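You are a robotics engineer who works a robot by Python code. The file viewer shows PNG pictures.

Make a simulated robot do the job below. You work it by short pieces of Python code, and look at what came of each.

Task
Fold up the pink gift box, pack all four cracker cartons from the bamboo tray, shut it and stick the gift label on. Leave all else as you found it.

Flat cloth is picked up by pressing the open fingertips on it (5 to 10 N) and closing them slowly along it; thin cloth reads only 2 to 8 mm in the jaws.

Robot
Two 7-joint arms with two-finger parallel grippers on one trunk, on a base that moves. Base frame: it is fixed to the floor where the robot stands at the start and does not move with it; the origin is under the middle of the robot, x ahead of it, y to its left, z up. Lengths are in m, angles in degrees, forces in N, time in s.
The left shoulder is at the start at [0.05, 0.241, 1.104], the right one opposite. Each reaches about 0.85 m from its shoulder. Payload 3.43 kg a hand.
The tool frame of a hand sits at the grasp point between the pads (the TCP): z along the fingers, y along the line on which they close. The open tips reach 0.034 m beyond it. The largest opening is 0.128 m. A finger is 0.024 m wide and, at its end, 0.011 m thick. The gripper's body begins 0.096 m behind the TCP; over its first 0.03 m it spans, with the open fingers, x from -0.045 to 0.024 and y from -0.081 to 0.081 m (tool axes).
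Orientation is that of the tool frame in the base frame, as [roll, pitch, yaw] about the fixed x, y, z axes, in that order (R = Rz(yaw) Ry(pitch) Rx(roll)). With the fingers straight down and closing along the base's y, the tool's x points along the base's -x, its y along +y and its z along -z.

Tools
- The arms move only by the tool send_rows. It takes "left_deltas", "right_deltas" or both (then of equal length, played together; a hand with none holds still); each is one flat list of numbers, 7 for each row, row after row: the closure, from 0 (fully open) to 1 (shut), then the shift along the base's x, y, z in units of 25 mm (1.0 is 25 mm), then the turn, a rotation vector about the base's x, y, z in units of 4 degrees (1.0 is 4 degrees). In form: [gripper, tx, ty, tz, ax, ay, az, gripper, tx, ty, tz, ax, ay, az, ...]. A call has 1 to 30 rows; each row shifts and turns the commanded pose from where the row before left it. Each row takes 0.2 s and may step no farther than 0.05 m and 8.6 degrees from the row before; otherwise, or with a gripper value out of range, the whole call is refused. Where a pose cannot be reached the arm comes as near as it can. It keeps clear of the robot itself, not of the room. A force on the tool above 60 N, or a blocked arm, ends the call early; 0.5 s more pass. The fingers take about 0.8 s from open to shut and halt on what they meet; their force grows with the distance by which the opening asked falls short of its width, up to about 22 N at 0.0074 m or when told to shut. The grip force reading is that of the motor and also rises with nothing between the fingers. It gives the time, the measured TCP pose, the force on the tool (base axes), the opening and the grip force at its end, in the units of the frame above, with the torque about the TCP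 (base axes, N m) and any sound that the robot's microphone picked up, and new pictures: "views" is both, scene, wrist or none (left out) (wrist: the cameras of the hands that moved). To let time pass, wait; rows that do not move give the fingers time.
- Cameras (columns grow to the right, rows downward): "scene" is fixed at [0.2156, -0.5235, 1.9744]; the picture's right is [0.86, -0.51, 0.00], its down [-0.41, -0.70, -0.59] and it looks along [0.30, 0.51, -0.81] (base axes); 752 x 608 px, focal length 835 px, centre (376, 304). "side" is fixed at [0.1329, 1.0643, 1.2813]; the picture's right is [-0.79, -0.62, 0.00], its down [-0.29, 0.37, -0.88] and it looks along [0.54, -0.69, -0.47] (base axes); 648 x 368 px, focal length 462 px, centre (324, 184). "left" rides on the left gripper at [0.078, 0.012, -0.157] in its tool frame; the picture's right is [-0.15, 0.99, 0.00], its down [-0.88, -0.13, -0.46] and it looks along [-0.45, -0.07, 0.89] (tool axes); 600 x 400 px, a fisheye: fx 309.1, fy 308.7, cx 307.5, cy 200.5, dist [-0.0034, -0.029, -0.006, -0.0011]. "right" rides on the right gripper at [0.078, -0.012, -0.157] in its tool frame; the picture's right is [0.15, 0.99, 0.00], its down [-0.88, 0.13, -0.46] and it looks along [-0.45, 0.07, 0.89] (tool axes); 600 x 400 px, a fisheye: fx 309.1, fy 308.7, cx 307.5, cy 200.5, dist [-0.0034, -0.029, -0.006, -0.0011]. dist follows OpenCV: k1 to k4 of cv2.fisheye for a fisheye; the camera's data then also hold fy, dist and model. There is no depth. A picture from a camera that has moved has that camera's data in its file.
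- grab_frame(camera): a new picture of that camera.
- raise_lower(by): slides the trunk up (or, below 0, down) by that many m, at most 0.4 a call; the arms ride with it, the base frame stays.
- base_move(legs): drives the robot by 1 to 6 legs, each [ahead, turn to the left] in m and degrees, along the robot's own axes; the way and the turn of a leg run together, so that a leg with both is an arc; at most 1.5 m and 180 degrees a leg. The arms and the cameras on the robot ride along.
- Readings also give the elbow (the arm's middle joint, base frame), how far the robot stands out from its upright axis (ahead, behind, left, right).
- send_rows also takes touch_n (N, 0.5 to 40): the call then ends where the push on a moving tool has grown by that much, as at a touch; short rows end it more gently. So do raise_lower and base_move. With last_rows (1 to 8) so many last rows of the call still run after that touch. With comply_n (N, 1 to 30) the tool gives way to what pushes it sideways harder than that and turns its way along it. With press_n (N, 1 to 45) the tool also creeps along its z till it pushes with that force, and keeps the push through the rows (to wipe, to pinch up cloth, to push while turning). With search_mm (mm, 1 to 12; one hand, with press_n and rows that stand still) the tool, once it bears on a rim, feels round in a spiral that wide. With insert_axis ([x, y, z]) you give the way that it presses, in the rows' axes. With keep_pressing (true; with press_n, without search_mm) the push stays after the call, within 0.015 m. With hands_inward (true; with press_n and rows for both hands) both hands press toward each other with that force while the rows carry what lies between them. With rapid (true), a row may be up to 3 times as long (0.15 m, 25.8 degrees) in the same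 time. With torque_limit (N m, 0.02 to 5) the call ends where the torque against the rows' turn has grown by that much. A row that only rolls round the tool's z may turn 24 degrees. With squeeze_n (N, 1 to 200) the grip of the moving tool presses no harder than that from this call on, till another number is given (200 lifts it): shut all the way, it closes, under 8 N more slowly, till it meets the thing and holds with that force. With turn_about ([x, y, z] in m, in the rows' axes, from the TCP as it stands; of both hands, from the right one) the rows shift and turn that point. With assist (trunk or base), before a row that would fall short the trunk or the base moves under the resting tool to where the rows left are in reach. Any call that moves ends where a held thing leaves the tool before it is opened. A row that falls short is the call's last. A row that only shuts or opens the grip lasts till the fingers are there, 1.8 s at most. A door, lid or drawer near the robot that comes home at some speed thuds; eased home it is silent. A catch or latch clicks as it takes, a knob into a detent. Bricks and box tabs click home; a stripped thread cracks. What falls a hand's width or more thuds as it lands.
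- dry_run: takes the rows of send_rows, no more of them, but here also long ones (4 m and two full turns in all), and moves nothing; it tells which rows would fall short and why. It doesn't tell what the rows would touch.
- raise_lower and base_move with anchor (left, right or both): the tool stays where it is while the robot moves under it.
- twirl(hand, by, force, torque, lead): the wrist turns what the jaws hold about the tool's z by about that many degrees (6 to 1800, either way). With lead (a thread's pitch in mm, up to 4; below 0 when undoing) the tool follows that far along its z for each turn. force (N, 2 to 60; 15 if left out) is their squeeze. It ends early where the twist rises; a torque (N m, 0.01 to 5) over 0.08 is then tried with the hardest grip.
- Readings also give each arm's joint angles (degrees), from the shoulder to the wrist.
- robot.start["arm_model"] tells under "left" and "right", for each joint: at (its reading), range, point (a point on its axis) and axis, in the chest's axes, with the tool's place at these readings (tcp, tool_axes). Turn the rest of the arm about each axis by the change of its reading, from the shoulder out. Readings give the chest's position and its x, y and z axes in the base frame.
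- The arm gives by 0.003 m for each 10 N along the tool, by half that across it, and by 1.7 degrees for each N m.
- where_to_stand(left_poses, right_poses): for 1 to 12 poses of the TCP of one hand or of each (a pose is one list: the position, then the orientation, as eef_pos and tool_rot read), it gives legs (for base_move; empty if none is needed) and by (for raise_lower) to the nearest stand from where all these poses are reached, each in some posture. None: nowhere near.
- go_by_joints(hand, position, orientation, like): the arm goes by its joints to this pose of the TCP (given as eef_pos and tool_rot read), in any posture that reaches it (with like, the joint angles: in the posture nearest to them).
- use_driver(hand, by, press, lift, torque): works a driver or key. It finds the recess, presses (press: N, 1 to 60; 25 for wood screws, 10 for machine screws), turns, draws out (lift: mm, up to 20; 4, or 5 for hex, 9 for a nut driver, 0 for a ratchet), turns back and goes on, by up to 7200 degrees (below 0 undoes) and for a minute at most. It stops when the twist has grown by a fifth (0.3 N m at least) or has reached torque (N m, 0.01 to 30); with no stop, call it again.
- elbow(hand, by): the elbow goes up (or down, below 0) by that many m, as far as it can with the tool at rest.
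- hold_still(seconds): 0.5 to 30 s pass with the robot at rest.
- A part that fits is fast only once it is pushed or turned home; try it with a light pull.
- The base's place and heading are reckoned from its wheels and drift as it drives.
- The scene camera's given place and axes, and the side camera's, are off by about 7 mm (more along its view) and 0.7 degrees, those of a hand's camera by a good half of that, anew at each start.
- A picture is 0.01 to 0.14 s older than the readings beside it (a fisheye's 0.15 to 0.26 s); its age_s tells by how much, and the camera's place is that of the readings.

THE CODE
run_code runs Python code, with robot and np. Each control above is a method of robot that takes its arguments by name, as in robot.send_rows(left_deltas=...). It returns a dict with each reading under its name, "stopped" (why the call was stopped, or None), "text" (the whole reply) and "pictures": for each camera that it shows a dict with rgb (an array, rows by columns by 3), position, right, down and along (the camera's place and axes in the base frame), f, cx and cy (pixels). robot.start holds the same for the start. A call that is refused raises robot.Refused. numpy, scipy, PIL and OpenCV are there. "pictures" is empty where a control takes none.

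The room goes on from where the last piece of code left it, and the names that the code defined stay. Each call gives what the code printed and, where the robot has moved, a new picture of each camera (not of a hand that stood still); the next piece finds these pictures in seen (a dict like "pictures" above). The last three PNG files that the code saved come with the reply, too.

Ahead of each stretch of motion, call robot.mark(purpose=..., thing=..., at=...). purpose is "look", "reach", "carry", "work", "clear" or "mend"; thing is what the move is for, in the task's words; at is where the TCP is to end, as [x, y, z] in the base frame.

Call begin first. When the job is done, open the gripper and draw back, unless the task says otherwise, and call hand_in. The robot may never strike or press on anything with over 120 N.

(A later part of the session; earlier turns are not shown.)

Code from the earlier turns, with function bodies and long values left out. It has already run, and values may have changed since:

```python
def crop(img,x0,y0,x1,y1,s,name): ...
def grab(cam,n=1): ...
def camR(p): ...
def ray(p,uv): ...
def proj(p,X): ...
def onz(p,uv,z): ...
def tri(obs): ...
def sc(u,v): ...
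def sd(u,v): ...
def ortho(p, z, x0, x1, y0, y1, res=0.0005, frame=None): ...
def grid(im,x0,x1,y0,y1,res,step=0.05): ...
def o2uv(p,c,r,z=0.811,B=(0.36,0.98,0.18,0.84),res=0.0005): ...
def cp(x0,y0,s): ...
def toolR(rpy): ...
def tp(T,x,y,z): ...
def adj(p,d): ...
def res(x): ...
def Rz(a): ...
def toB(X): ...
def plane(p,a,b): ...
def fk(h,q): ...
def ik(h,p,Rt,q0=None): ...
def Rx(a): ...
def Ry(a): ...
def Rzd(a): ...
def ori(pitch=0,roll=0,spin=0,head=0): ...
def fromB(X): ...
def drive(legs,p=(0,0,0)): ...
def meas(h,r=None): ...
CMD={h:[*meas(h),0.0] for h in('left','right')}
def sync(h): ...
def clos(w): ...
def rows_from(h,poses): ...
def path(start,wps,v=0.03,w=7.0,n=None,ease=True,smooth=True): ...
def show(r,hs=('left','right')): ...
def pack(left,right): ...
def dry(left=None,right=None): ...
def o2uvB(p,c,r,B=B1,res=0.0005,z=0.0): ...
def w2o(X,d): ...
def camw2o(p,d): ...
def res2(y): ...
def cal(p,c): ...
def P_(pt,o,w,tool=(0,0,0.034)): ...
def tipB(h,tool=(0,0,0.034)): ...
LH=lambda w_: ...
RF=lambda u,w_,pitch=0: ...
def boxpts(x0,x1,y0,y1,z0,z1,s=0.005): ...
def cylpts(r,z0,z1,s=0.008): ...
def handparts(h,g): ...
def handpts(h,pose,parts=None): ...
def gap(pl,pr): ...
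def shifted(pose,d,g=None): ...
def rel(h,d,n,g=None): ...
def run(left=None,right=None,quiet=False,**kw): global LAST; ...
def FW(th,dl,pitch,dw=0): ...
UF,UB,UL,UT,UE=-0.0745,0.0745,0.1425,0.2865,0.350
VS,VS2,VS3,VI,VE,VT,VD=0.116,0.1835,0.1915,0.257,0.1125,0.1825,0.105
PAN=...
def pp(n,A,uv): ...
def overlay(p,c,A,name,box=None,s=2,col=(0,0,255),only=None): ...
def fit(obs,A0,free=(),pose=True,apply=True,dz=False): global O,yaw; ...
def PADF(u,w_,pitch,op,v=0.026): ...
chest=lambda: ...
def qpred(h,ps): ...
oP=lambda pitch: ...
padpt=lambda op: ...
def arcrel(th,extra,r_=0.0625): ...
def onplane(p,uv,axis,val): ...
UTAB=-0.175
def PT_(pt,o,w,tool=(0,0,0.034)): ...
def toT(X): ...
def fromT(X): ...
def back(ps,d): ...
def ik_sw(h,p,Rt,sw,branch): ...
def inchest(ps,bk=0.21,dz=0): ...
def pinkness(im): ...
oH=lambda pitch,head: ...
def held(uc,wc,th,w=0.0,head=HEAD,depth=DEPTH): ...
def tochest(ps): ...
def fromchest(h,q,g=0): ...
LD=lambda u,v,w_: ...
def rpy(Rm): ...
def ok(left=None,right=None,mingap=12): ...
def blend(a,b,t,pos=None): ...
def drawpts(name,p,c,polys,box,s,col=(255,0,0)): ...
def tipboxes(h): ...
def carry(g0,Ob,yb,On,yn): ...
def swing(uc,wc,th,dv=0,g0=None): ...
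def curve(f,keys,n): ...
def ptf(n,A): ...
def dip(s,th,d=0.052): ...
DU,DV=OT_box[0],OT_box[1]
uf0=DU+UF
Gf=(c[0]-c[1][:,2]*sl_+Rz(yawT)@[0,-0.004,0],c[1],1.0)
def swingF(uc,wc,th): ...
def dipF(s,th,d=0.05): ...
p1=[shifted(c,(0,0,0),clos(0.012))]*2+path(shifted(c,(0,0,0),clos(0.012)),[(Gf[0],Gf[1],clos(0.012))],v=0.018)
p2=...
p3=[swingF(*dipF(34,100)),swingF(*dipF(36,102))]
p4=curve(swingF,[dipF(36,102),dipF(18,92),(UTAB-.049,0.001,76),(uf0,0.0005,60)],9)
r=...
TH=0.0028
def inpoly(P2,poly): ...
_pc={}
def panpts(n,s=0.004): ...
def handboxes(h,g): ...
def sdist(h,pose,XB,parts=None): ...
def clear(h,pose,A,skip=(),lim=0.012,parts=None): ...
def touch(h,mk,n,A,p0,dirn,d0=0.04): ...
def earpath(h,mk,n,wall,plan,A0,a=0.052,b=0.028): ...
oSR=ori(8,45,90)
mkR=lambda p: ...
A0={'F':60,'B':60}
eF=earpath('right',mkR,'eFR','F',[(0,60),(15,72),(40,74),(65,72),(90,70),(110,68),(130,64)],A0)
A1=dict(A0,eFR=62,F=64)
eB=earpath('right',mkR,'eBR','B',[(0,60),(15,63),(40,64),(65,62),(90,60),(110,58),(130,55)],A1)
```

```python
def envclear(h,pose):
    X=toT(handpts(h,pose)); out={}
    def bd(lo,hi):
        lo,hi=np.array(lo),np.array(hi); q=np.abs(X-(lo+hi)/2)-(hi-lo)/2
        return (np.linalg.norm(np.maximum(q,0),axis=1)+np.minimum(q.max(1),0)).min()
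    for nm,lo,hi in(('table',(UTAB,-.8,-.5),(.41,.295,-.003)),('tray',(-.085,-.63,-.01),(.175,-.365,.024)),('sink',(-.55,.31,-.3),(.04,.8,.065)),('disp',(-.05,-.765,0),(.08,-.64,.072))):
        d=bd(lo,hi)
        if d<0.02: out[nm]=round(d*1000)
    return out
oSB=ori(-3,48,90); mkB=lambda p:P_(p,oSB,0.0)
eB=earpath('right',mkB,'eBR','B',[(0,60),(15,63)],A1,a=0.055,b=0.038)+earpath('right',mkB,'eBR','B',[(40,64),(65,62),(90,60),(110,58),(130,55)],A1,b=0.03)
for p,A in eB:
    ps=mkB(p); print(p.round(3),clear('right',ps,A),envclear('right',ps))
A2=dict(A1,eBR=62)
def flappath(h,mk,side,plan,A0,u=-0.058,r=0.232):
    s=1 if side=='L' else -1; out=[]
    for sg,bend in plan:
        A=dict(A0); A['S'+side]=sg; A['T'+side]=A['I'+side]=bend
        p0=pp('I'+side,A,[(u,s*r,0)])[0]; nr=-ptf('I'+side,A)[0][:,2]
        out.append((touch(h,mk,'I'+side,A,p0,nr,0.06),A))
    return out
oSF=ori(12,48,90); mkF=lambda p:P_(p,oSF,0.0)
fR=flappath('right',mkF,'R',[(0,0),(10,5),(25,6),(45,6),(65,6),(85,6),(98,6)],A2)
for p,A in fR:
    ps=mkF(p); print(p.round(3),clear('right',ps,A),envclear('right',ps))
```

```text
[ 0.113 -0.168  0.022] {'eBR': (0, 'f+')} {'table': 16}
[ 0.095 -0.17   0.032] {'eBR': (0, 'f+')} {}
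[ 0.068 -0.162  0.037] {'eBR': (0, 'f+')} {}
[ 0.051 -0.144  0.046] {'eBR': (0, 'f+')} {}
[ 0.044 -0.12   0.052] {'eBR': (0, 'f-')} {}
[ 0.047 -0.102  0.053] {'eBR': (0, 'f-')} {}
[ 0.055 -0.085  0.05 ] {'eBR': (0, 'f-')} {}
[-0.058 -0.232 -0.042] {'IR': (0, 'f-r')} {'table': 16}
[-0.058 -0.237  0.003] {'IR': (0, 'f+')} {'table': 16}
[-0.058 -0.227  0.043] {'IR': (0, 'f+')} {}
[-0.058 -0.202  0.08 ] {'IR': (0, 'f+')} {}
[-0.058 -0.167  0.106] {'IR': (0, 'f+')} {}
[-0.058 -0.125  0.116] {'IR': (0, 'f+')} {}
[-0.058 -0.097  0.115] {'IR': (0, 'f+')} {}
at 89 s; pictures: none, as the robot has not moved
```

```python
FWD=0.125
oHold=ori(10,0,0); HL=lambda w_,u=0.002,v=0.035:P_((u,v,w_),oHold,0.08,(0.0115,0,0.034))
c=tuple(CMD['right']); g=clos(0.02)
rdyR=back([mkR(np.array((-0.145,-0.185,0.04)))],-FWD)[0]; rdyL=back([HL(0.09)],-FWD)[0]
o1=(c[0]-c[1][:,2]*0.06,c[1],g)
pr=[(c[0],c[1],g)]*2+path((c[0],c[1],g),[o1,rdyR],v=0.03)
pl=[tuple(CMD['left'])]*3+path(CMD['left'],[blend(CMD['left'],rdyL,0.55,fromT((-0.25,0.12,0.2))),rdyL],n=len(pr)+1)
print(gap(pl,pr)); print([clear('right',p,A0) for p in pr[4:]]); print([clear('left',p,A0) for p in pl])
if ok(pl,pr):
    robot.mark(purpose='reach',thing='pink gift box, ears',at=rdyR[0].tolist())
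    r=run(pl,pr)
```

```text
[289, 289, 294, 295, 287, 287, 291, 294, 297, 300, 302, 301, 288, 264, 242, 223, 215]
[{'F': (10, 'f-')}, {}, {}, {}, {}, {}, {}, {}, {}]
[{}, {}, {}, {}, {}, {}, {}, {}, {}, {}, {}, {}, {}, {}, {}, {}, {}]
rows 17 min gap 215 | right hand would fall short: row 8, 9, 10, 11, 12, 13 (row 8: joint 4 at its end (1 is at the shoulder); short by 0.03 m and 5.0 degrees; the last pose is in reach with the trunk moved by 0.05 m; with assist the robot looks for a place from which the rows are in reach)
at 89 s; pictures: scene, side
```

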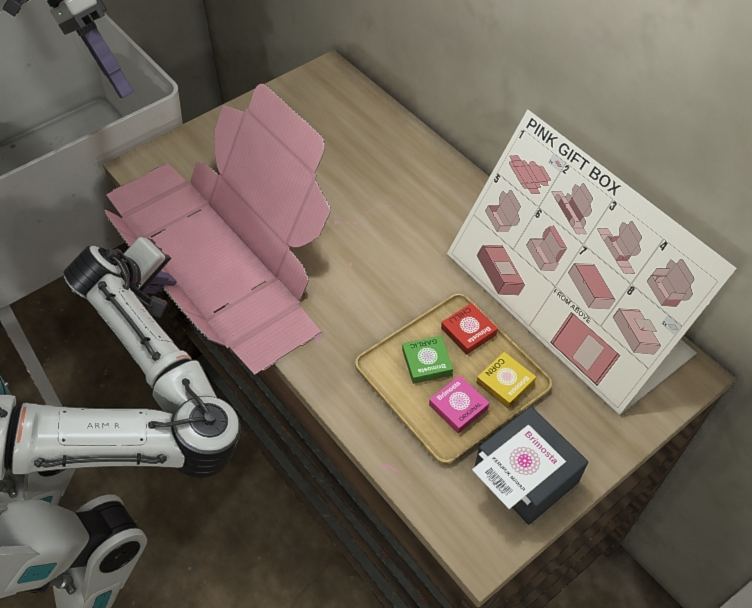

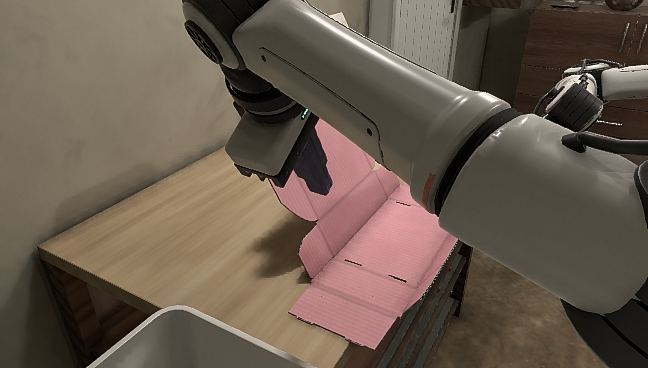

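```python
FWD=0.10
eF=earpath('right',mkB,'eFR','F',[(0,60),(15,72)],A0,a=0.055,b=0.034)+earpath('right',mkB,'eFR','F',[(40,74),(65,72),(90,70),(110,68),(130,64)],A0,b=0.03)
for p,A in eF: print(p.round(3),clear('right',mkB(p),A),envclear('right',mkB(p)))
rdyR=back([mkB(np.array((-0.142,-0.18,0.035)))],-FWD)[0]; rdyL=back([HL(0.09)],-FWD)[0]
pr=[(c[0],c[1],g)]*2+path((c[0],c[1],g),[o1,rdyR],v=0.03)
pl=[tuple(CMD['left'])]*2+path(CMD['left'],[blend(CMD['left'],rdyL,0.55,fromT((-0.22,0.12,0.2))),rdyL],n=max(len(pr),13))
print([clear('right',p,A0) for p in pr[4:]]); print([clear('left',p,A0) for p in pl])
if ok(pl,pr):
    robot.mark(purpose='reach',thing='pink gift box, ears',at=rdyR[0].tolist())
    r=run(pl,pr)
    robot.mark(purpose='reach',thing='pink gift box, ears',at=back([rdyR],FWD)[0][0].tolist())
    r=robot.base_move(legs=[[FWD,0]]); LAST=r; sync('left'); sync('right'); show(r); print(r['robot x, y, heading'],toT([*r['robot x, y, heading'][:2],0.8]))
    S7=grab('scene',3); D7=grab('side',3); L7=grab('left',3); R7=grab('right',3)
    overlay(S7,'scene',A0,'a.png',(60,60,390,390),3); overlay(R7,'right',A0,'b.png',(0,0,600,300),2); overlay(L7,'left',A0,'c.png',(0,0,600,300),2)
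```

```text
[-0.114 -0.168  0.016] {'eFR': (0, 'f-')} {}
[-0.088 -0.17   0.031] {'eFR': (0, 'f-')} {}
[-0.06  -0.161  0.035] {'eFR': (0, 'f-')} {}
[-0.043 -0.144  0.042] {'eFR': (0, 'f-')} {}
[-0.036 -0.121  0.046] {'eFR': (0, 'f-')} {}
[-0.038 -0.103  0.047] {'eFR': (0, 'f+')} {}
[-0.047 -0.085  0.047] {'eFR': (0, 'f+')} {}
[{'F': (10, 'f-')}, {}, {}, {}, {}, {}, {}, {}]
[{}, {}, {}, {}, {}, {}, {}, {}, {}, {}, {}, {}, {}, {}, {}]
rows 15 min gap 210 | every row is in reach
t 92.6 stopped: None {}
  left box [-0.0907  0.0345  0.1246] err mm [ 1.9 -0.1 -0.9] ang 0.3 F [0.5 0.3 0.1] T [ 0.02 -0.02 -0.04] w 0.08 ff 0.0 q [110, 22, -102, 105, -83, 79, -99]
  right box [-0.2407 -0.2065  0.059 ] err mm [-0.5 -0.8  1.2] ang 0.1 F [-0.7 -0.   0.1] T [ 0.01 -0.03 -0.01] w 0.0 ff 16.0 q [50, 89, -69, 130, 124, -52, -69]
t 93.6 stopped: None {}
  left box [0.0133 0.0367 0.1233] err mm [0. 0. 0.] ang 0.0 F [-0.1  0.7 -0.4] T [-0.03  0.05  0.  ] w 0.08 ff 0.0 q [110, 22, -102, 105, -83, 79, -99]
  right box [-0.1348 -0.205   0.058 ] err mm [0. 0. 0.] ang 0.0 F [ 0.6  0.9 -0.4] T [0.02 0.07 0.04] w 0.0 ff 16.1 q [50, 88, -69, 130, 124, -52, -69]
[0.0331, 0.3597, 8.8] [-0.5736 -0.0526 -0.0022]
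at 94 s; pictures: scene, right, left, side, a.png, b.png, c.png
```

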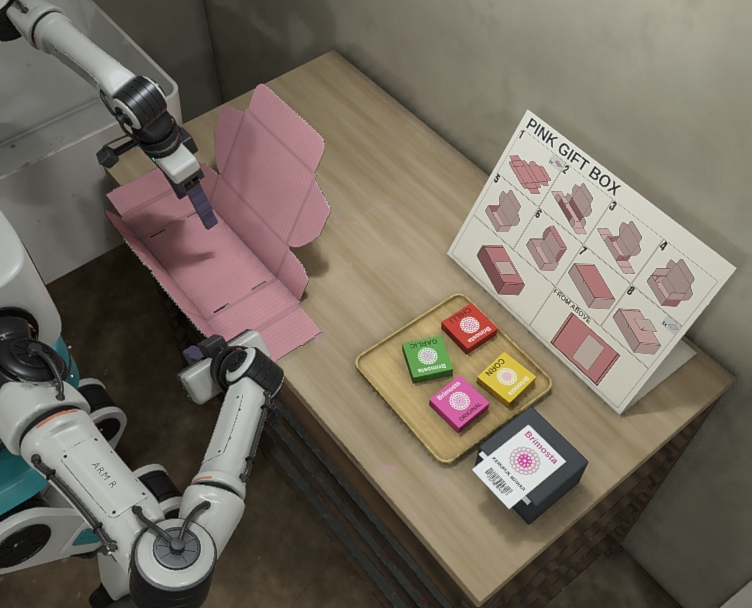

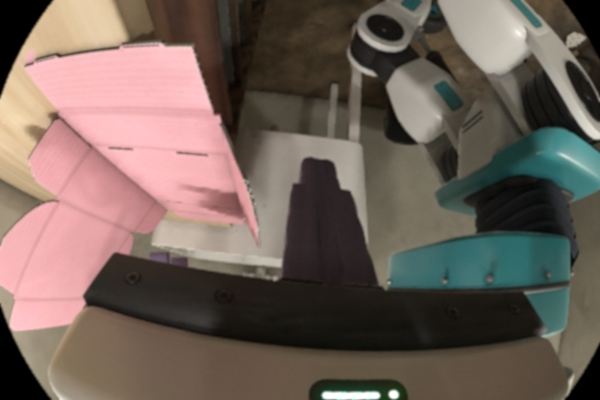

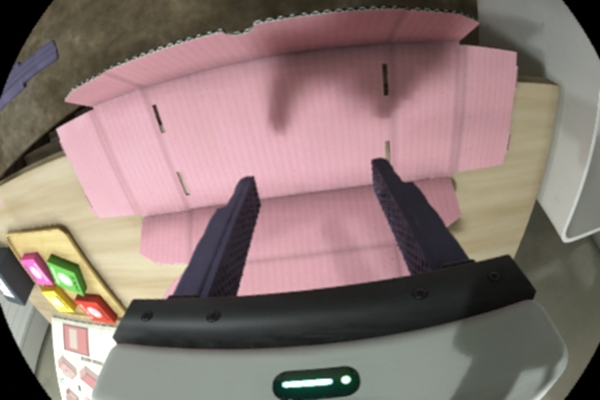

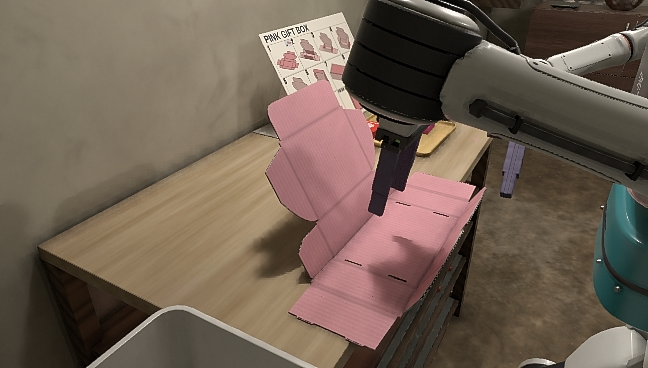

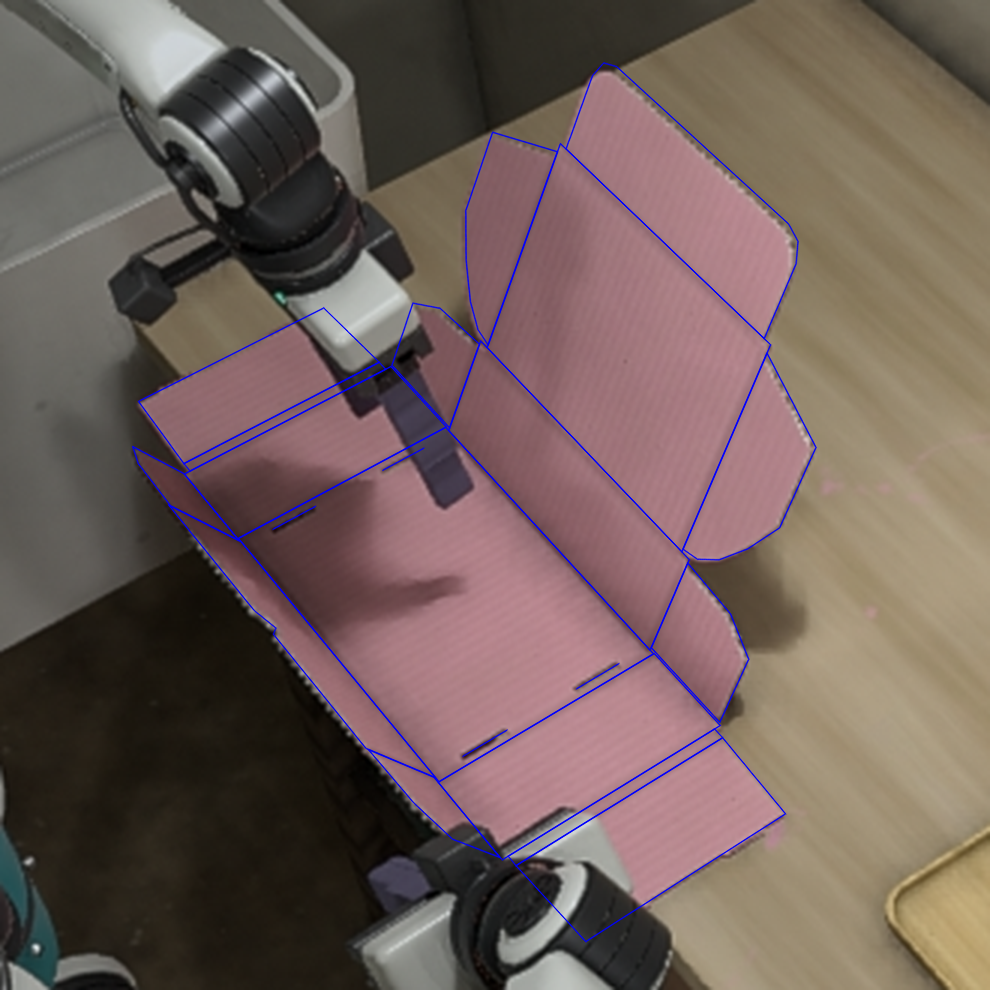

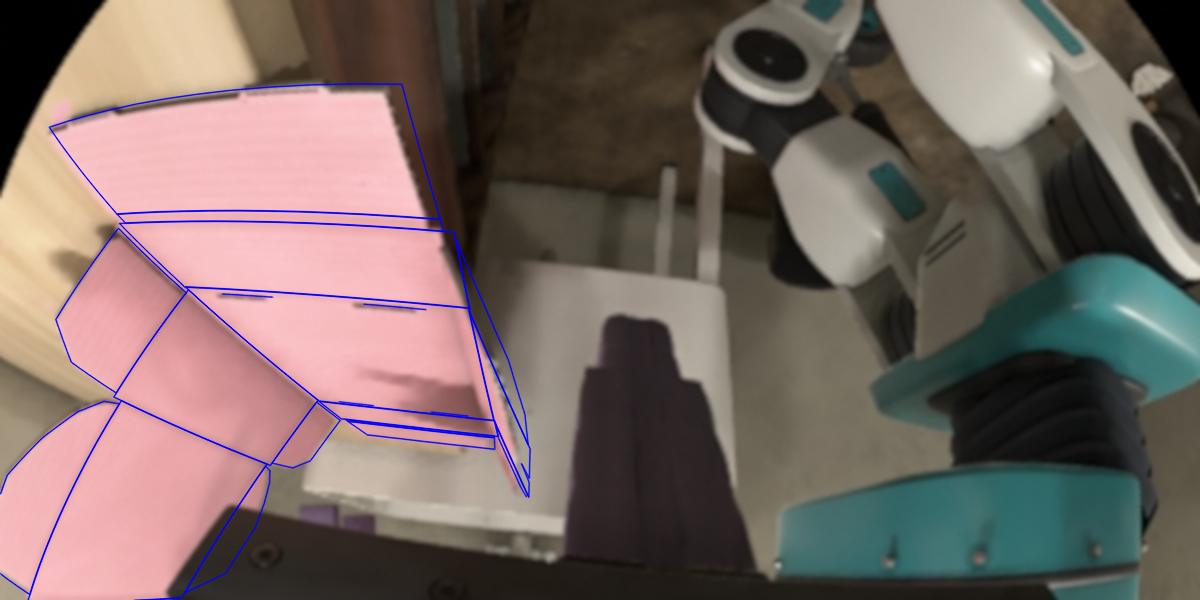

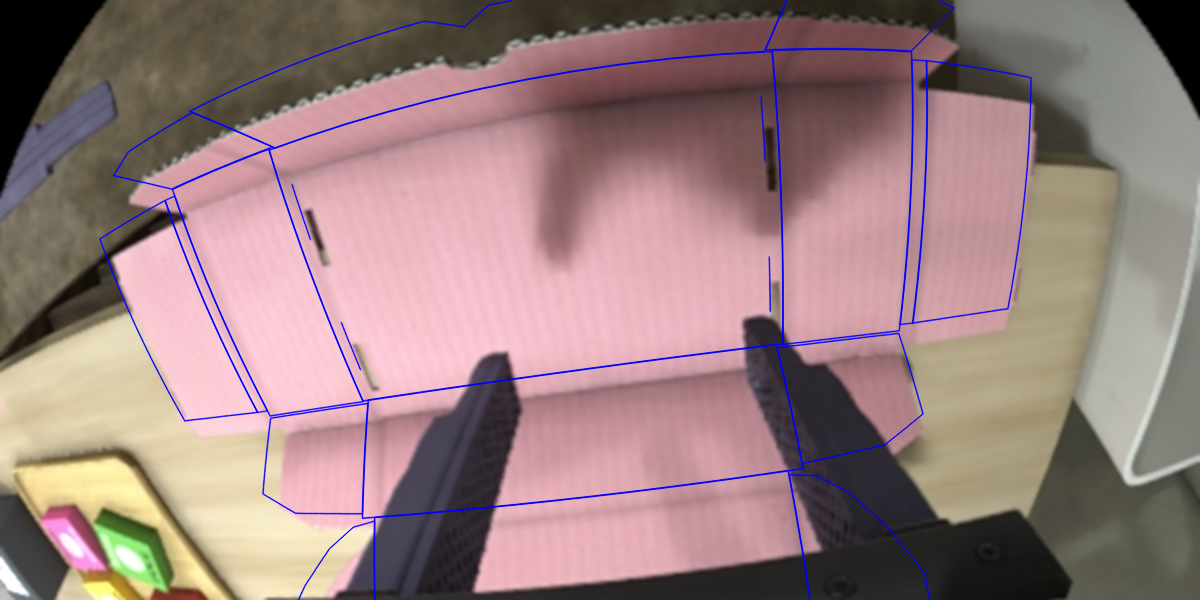

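```python
def refresh():
    global LAST
    r=robot.grab_frame(camera='left')
    return r
r=refresh(); print({k:v for k,v in r.items() if k not in('pictures','text')}); print(r['text'][:300])
L7=grab('left',3); R7=grab('right',3); S7=grab('scene',3); D7=grab('side',3)
for h,p in(('left',L7),('right',R7)):
    t,Rm=meas(h); print(h,((p['position']-t)@Rm).round(4),p['age_s'])
bx=(150,150,330,400); overlay(S7,'scene',None,'a.png',bx,4); drawpts('a.png',S7,'scene',tipboxes('right')+tipboxes('left'),bx,4)
bx=(340,120,540,240); overlay(D7,'side',None,'b.png',bx,6); drawpts('b.png',D7,'side',tipboxes('right')+tipboxes('left'),bx,6)
bx=(0,0,600,300); overlay(L7,'left',A0,'c.png',bx,2); drawpts('c.png',L7,'left',tipboxes('right')+tipboxes('left'),bx,2)
```

```text
{'stopped': None, 'taken': ''}
taken
left [ 0.0781  0.0131 -0.1567] 0.229
right [ 0.0777 -0.0103 -0.1552] 0.174
at 94 s; pictures: a.png, b.png, c.png
```

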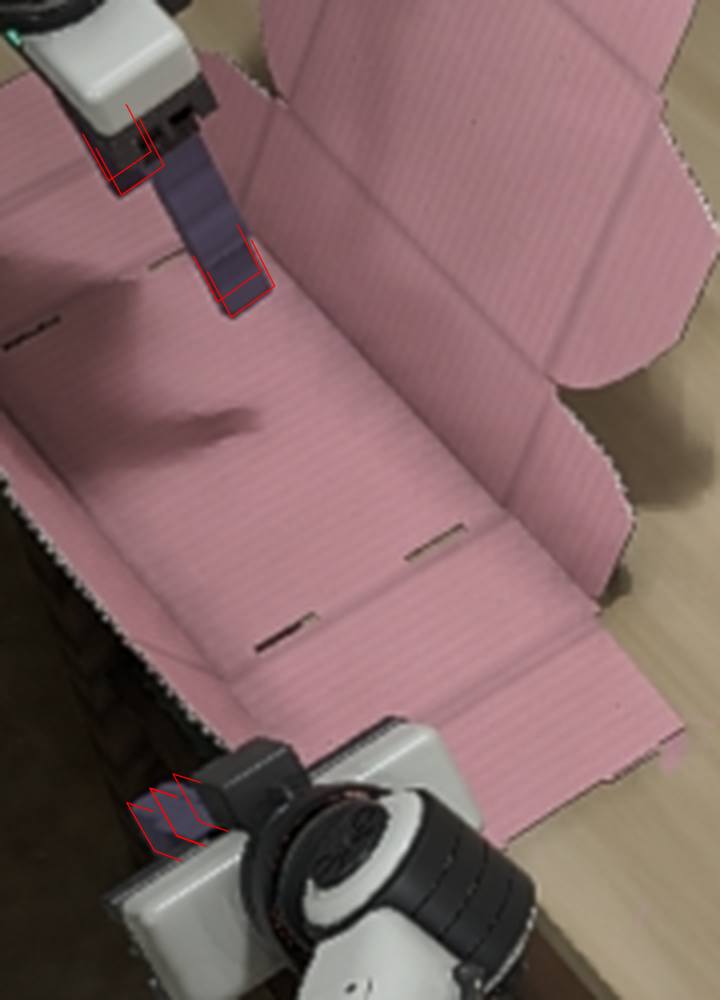

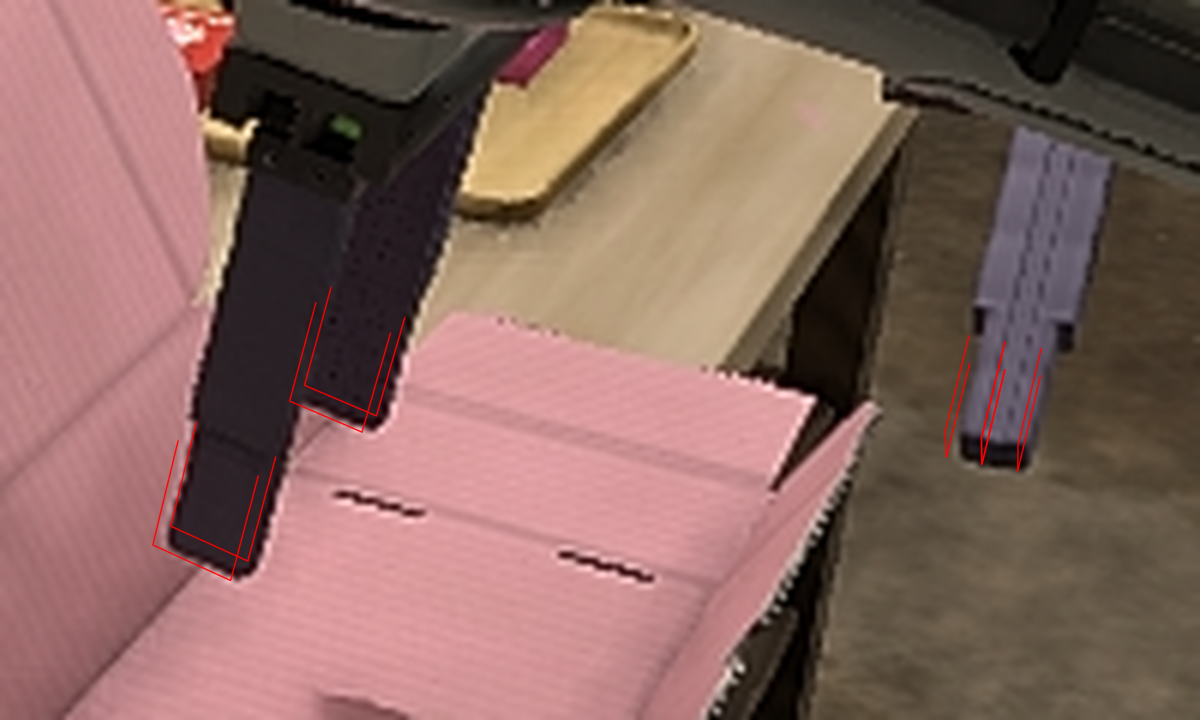

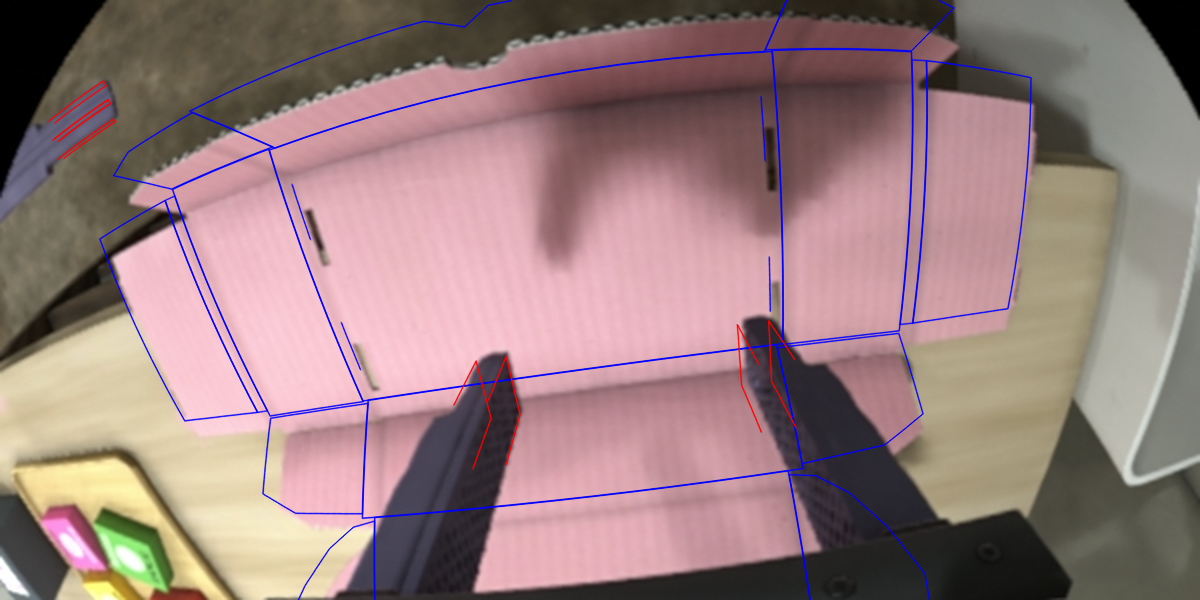

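```python
r=robot.hold_still(seconds=0.6); LAST=r; show(r); print(r['robot x, y, heading'])
L7=grab('left',2); R7=grab('right',2); S7=grab('scene',2); D7=grab('side',2)
overlay(R7,'right',A0,'a.png',(0,0,600,300),2)
bx=(340,120,540,240); overlay(D7,'side',None,'b.png',bx,6); drawpts('b.png',D7,'side',tipboxes('right')+tipboxes('left'),bx,6)
bx=(0,0,600,300); overlay(L7,'left',A0,'c.png',bx,2); drawpts('c.png',L7,'left',tipboxes('right')+tipboxes('left'),bx,2)
```

```text
t 94.2 stopped: None {}
  left box [0.0103 0.0366 0.1234] err mm [-3.  -0.1  0.1] ang 0.3 F [ 0.2  0.7 -0.5] T [ 0.02 -0.02 -0.06] w 0.08 ff 0.1 q [110, 22, -102, 105, -83, 79, -99]
  right box [-0.1383 -0.2037  0.0576] err mm [-3.5  1.3 -0.4] ang 0.2 F [-0.1  0.3 -0.2] T [ 0.02 -0.01 -0.01] w 0.0 ff 16.3 q [50, 89, -69, 130, 124, -52, -69]
[0.0295, 0.3589, 8.6]
at 94 s; pictures: scene, left, side, a.png, b.png, c.png
```

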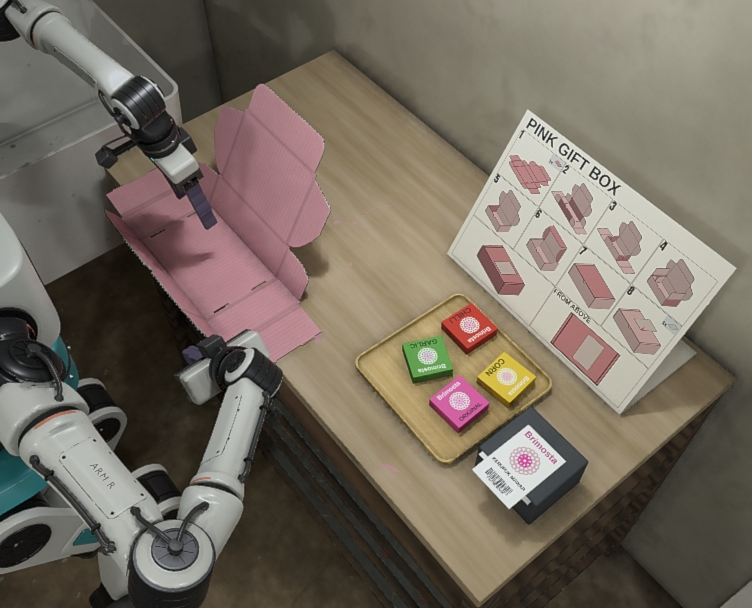

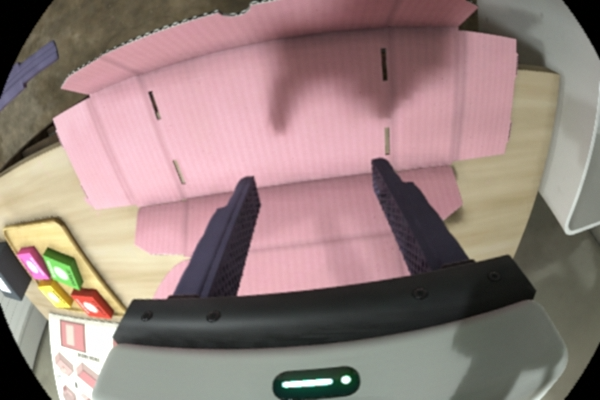

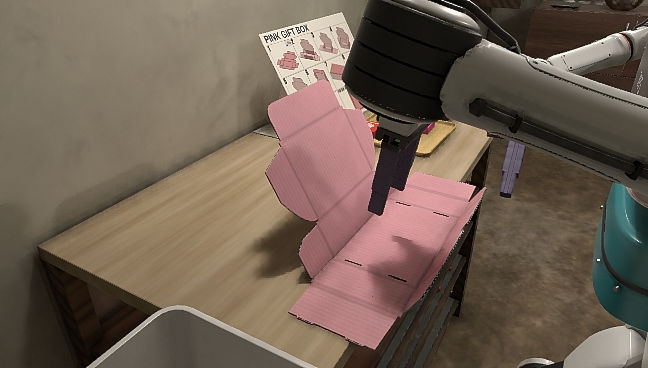

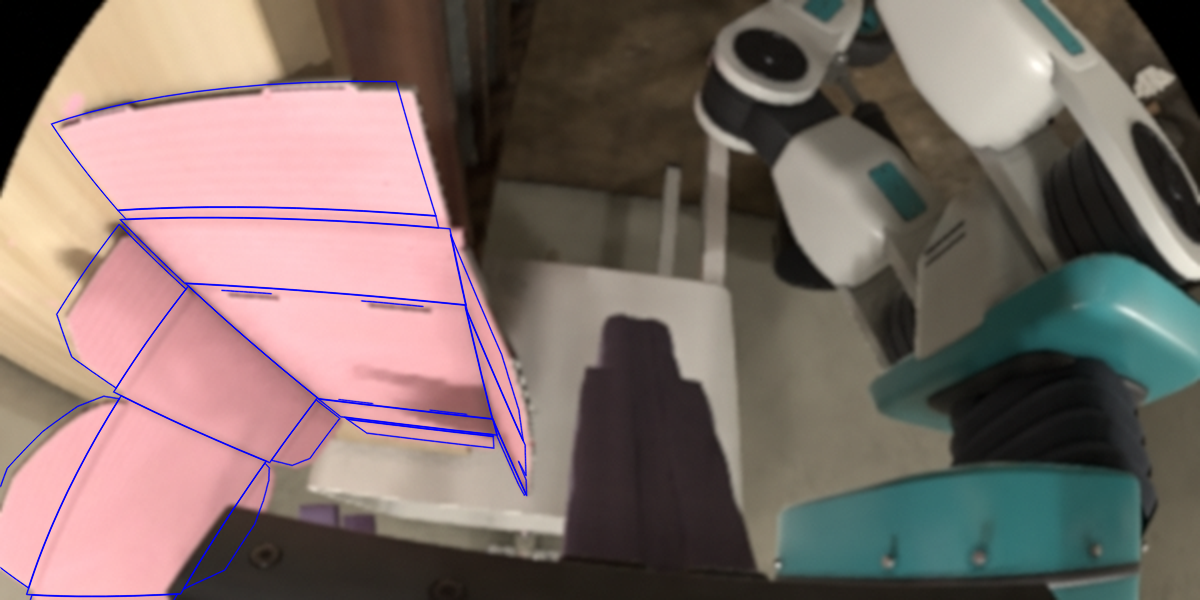

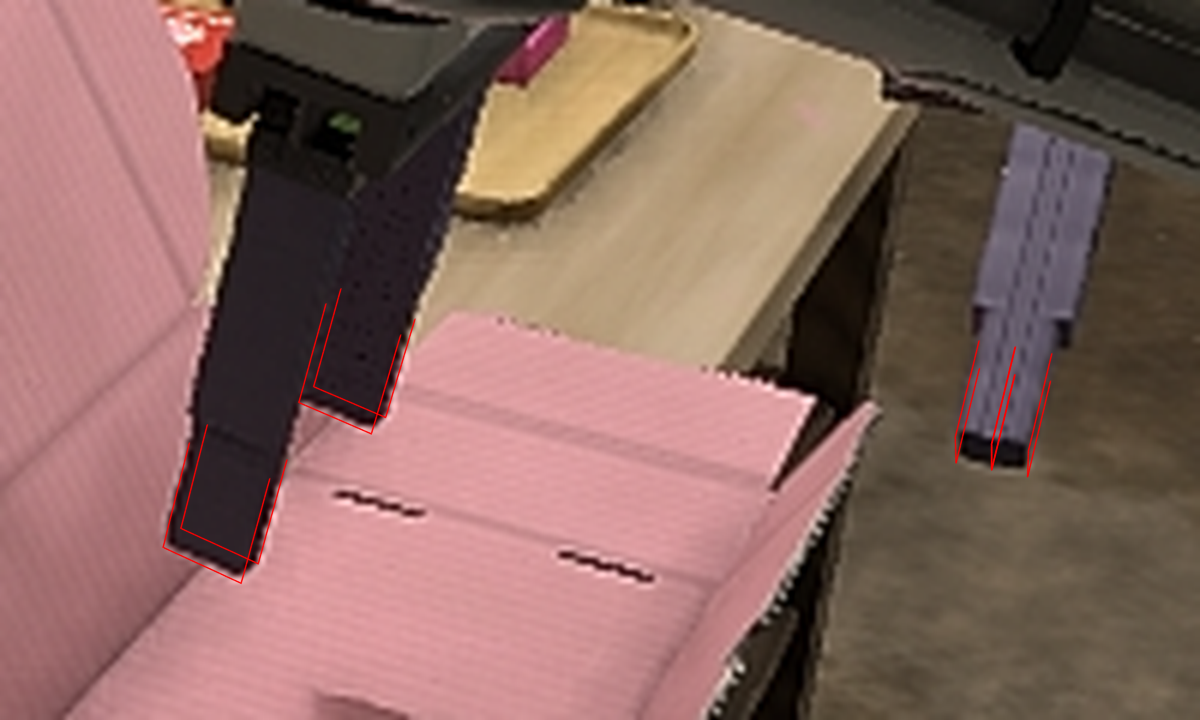

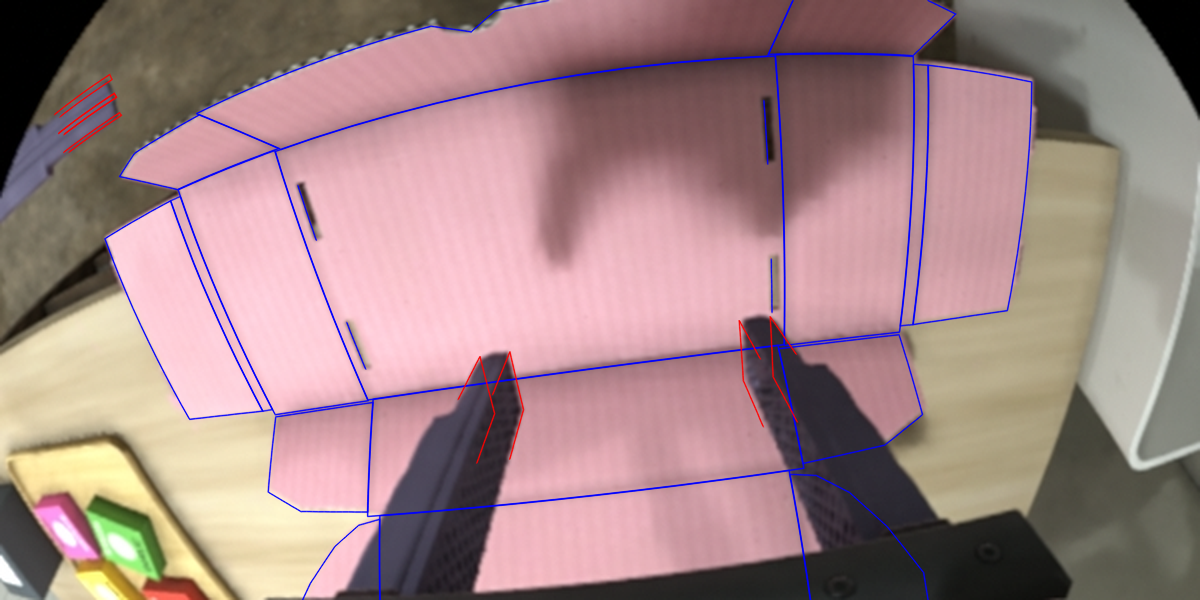

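```python
sync('left'); sync('right')
pl=path(CMD['left'],[HL(0.012),HL(-0.007)],v=0.022); pl[-2]=HL(-0.002)
pr=path(CMD['right'],[mkB(eF[0][0]+[-0.008,0,0])],n=len(pl))
if ok(pl,pr):
    robot.mark(purpose='work',thing='pink gift box, hold the base down',at=pl[-1][0].tolist())
    r=run(pl,pr)
    pr=path(CMD['right'],[mkB(p) for p,A in eF],v=0.014)
    if 8<r['left_contact_force'][2]<25 and ok(None,pr):
        robot.mark(purpose='work',thing='pink gift box, front right ear',at=pr[-1][0].tolist())
        r=run(right=pr+pr[-1:]*2); print(r['right_mean force'])
        S7=grab('scene',2); L7=grab('left',2); R7=grab('right',2); D7=grab('side',2)
        A=eF[-1][1]; overlay(L7,'left',A,'a.png',(0,0,400,300),3); overlay(D7,'side',A,'b.png',(330,120,540,300),5)
```

```text
rows 6 min gap 173 | every row is in reach
t 95.9 stopped: None {}
  left box [0.0093 0.0358 0.0362] err mm [1.9 0.8 7.7] ang 0.4 F [-1.8  3.8 17. ] T [0.08 0.15 0.  ] w 0.08 ff 0.0 q [101, 20, -108, 106, -94, 72, -95]
  right box [-0.121  -0.1947  0.0394] err mm [-0.7 -2.   0.2] ang 0.2 F [ 0.1 -0.1 -1.1] T [ 0.03 -0.02  0.03] w 0.0 ff 16.2 q [49, 83, -70, 127, 120, -51, -68]
rows 13 min gap 61 | every row is in reach
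t 99.8 stopped: None {}
  left box [0.0094 0.0358 0.0362] err mm [2.  0.8 7.7] ang 0.4 F [-2.4  3.1 15.8] T [0.1  0.15 0.02] w 0.08 ff 0.1 q [101, 20, -108, 106, -94, 72, -95]
  right box [-0.046  -0.1122  0.0705] err mm [-0.7 -1.6  1. ] ang 0.2 F [ 0.2 -0.8  0.4] T [ 0.02  0.01 -0.03] w 0.0 ff 16.0 q [61, 61, -70, 117, 111, -56, -48]
[0.17, -0.59, 0.56]
at 100 s; pictures: scene, right, left, side, a.png, b.png
```

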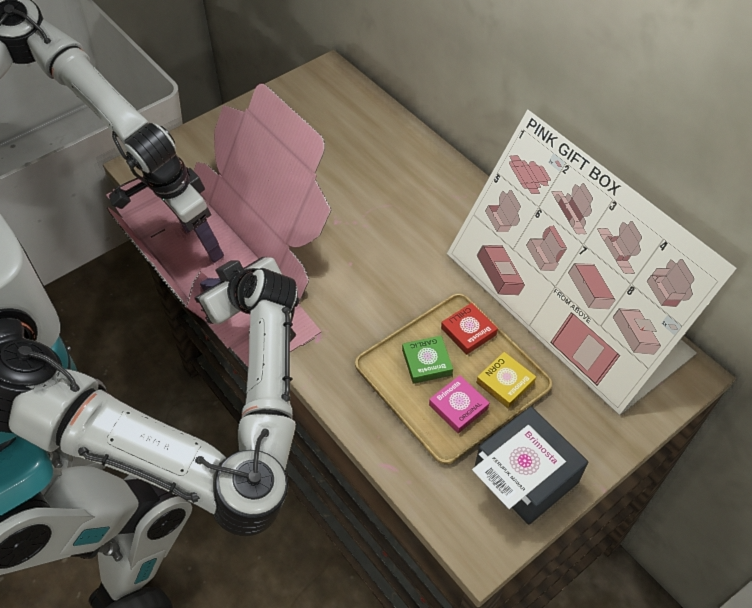

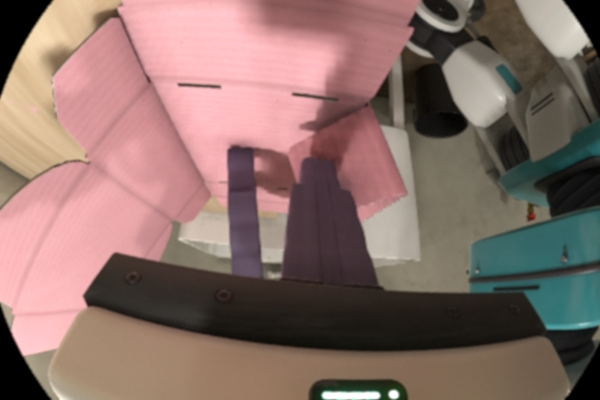

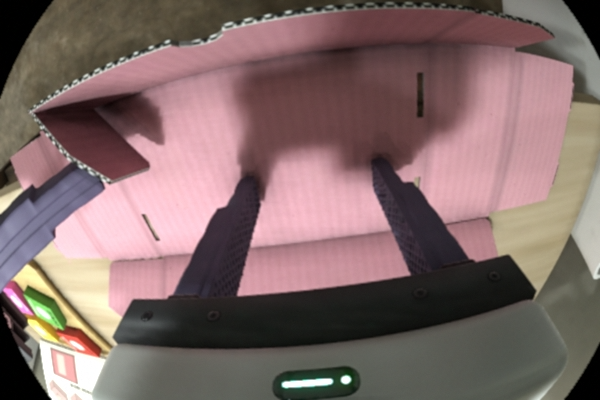

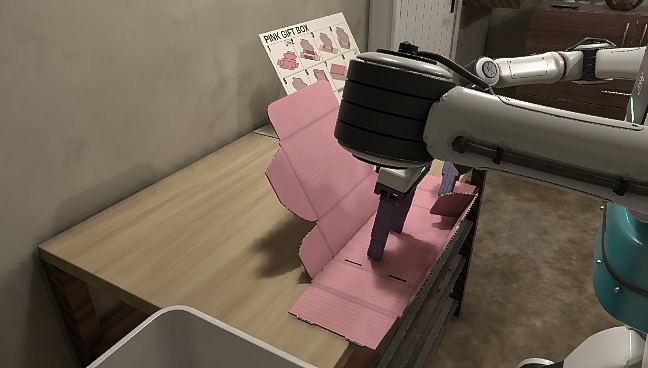

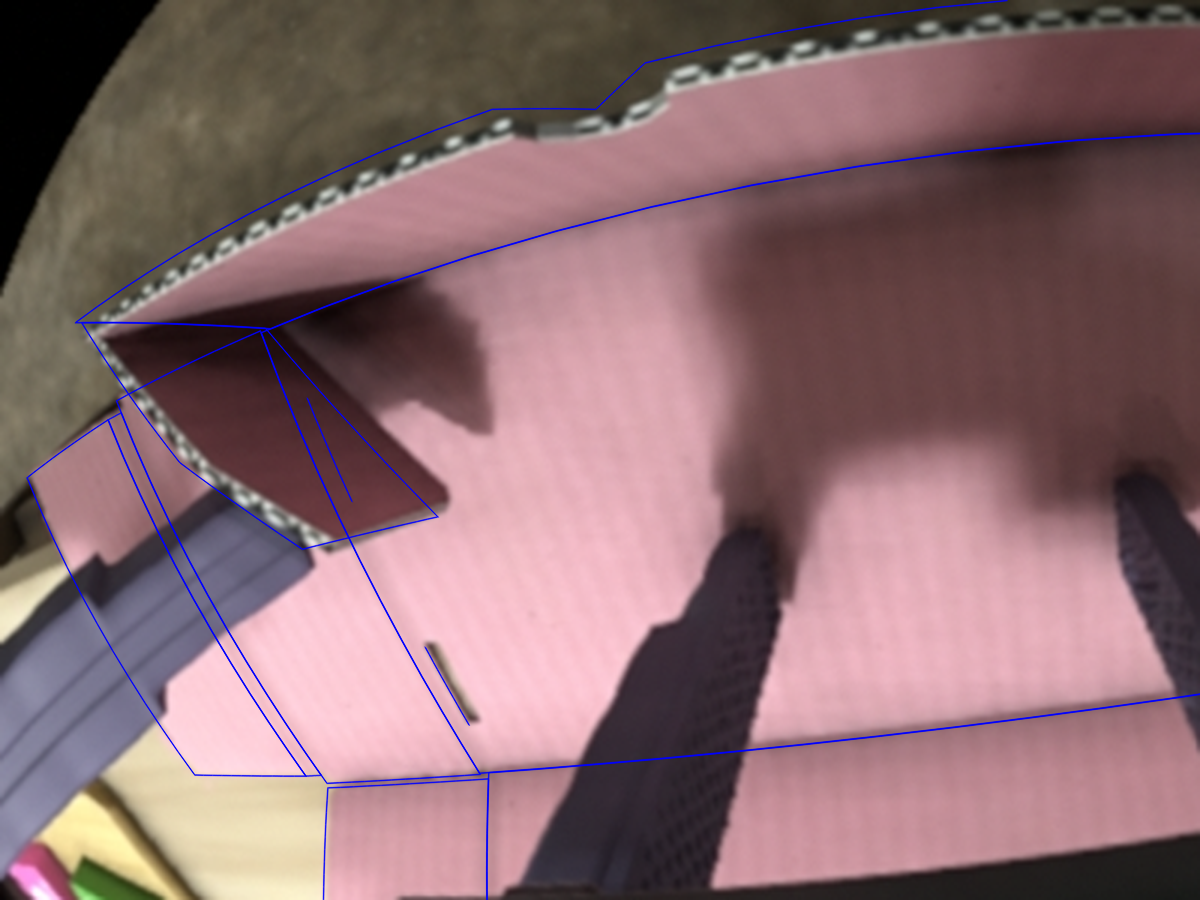

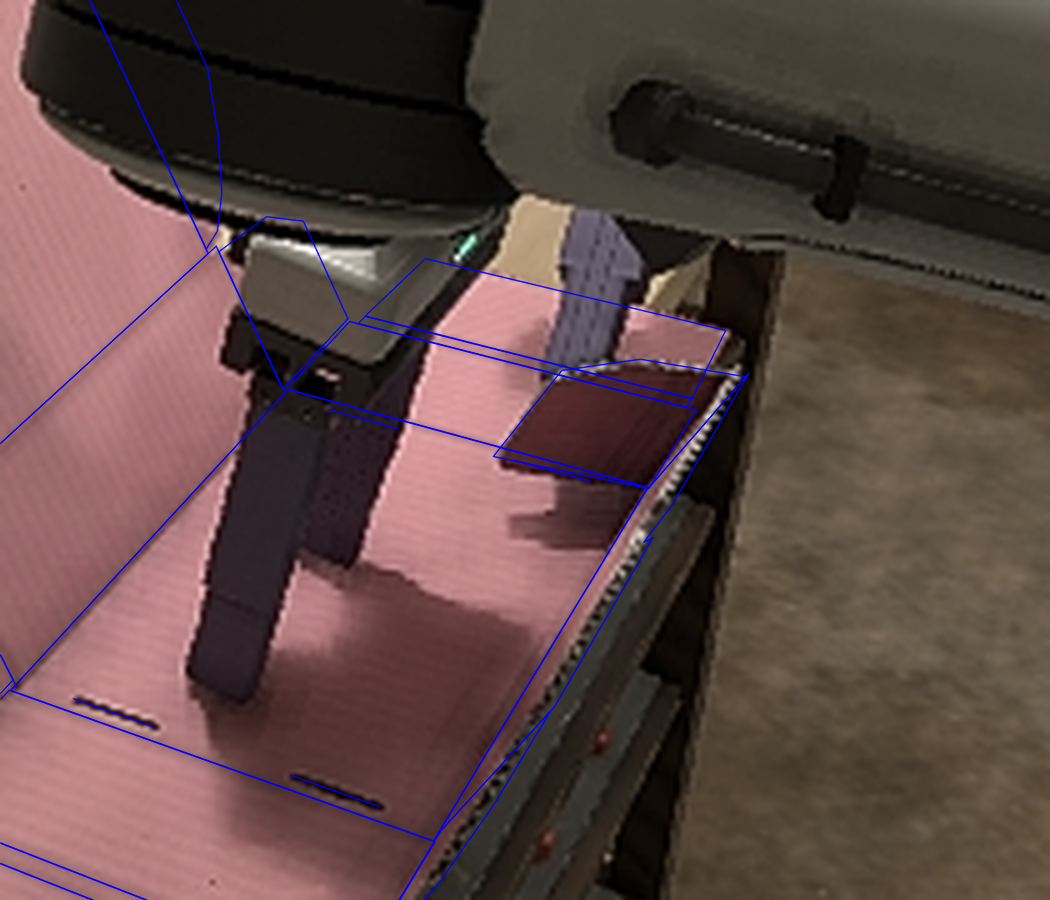

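```python
A1=dict(F=70,B=61,eFR=68)
tr=[(-0.034,-0.125,0.053),(0.0,-0.185,0.056),(0.07,-0.215,0.045),(0.118,-0.205,0.032),(0.126,-0.178,0.022)]
pr=path(CMD['right'],[mkB(np.array(p)) for p in tr],v=0.028)
print([(clear('right',p,A1,lim=0.008),envclear('right',p)) for p in pr])
pr2=path(pr[-1],[mkB(p) for p,A in eB],v=0.014)
if ok(None,pr+pr2):
    robot.mark(purpose='reach',thing='pink gift box, back right ear',at=pr[-1][0].tolist())
    r=run(right=pr)
    robot.mark(purpose='work',thing='pink gift box, back right ear',at=pr2[-1][0].tolist())
    r=run(right=pr2+pr2[-1:]*2); print(r['right_mean force'])
    S7=grab('scene',2); L7=grab('left',2); R7=grab('right',2); D7=grab('side',2)
    A=dict(A1,eBR=130,B=57); overlay(L7,'left',A,'a.png',(0,0,400,300),3); overlay(R7,'right',A,'b.png',(150,0,600,300),3)
```

```text
[({'eFR': (-6, 'f+r')}, {}), ({'eFR': (-5, 'f+')}, {}), ({'eFR': (-4, 'f+')}, {}), ({}, {}), ({}, {}), ({}, {}), ({}, {}), ({}, {}), ({}, {}), ({}, {}), ({}, {'table': 19}), ({}, {'table': 16})]
rows 25 min gap 63 | every row is in reach
t 102.7 stopped: None {}
  left box [0.0094 0.0357 0.0362] err mm [2.  0.7 7.7] ang 0.4 F [-2.   3.2 15.7] T [0.05 0.14 0.04] w 0.08 ff 0.0 q [101, 20, -108, 106, -94, 72, -95]
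  right box [ 0.1272 -0.2034  0.0462] err mm [-0.5 -0.2  1.4] ang 0.2 F [-0.2  0.  -0.3] T [ 0.01 -0.03  0.01] w 0.0 ff 16.1 q [66, 42, -65, 63, 118, -80, -79]
t 105.8 stopped: None {}
  left box [0.0094 0.0357 0.0362] err mm [2.  0.7 7.7] ang 0.4 F [-2.2  1.6 16.1] T [ 0.09  0.13 -0.02] w 0.08 ff 0.0 q [101, 20, -109, 106, -94, 72, -95]
  right box [ 0.0564 -0.1123  0.074 ] err mm [-0.1 -1.6  0.7] ang 0.2 F [ 0.7 -0.7 -0.1] T [ 0.02 -0.    0.  ] w 0.0 ff 16.6 q [65, 47, -68, 92, 114, -66, -57]
[0.35, -1.37, -0.06]
at 106 s; pictures: scene, right, side, a.png, b.png
```

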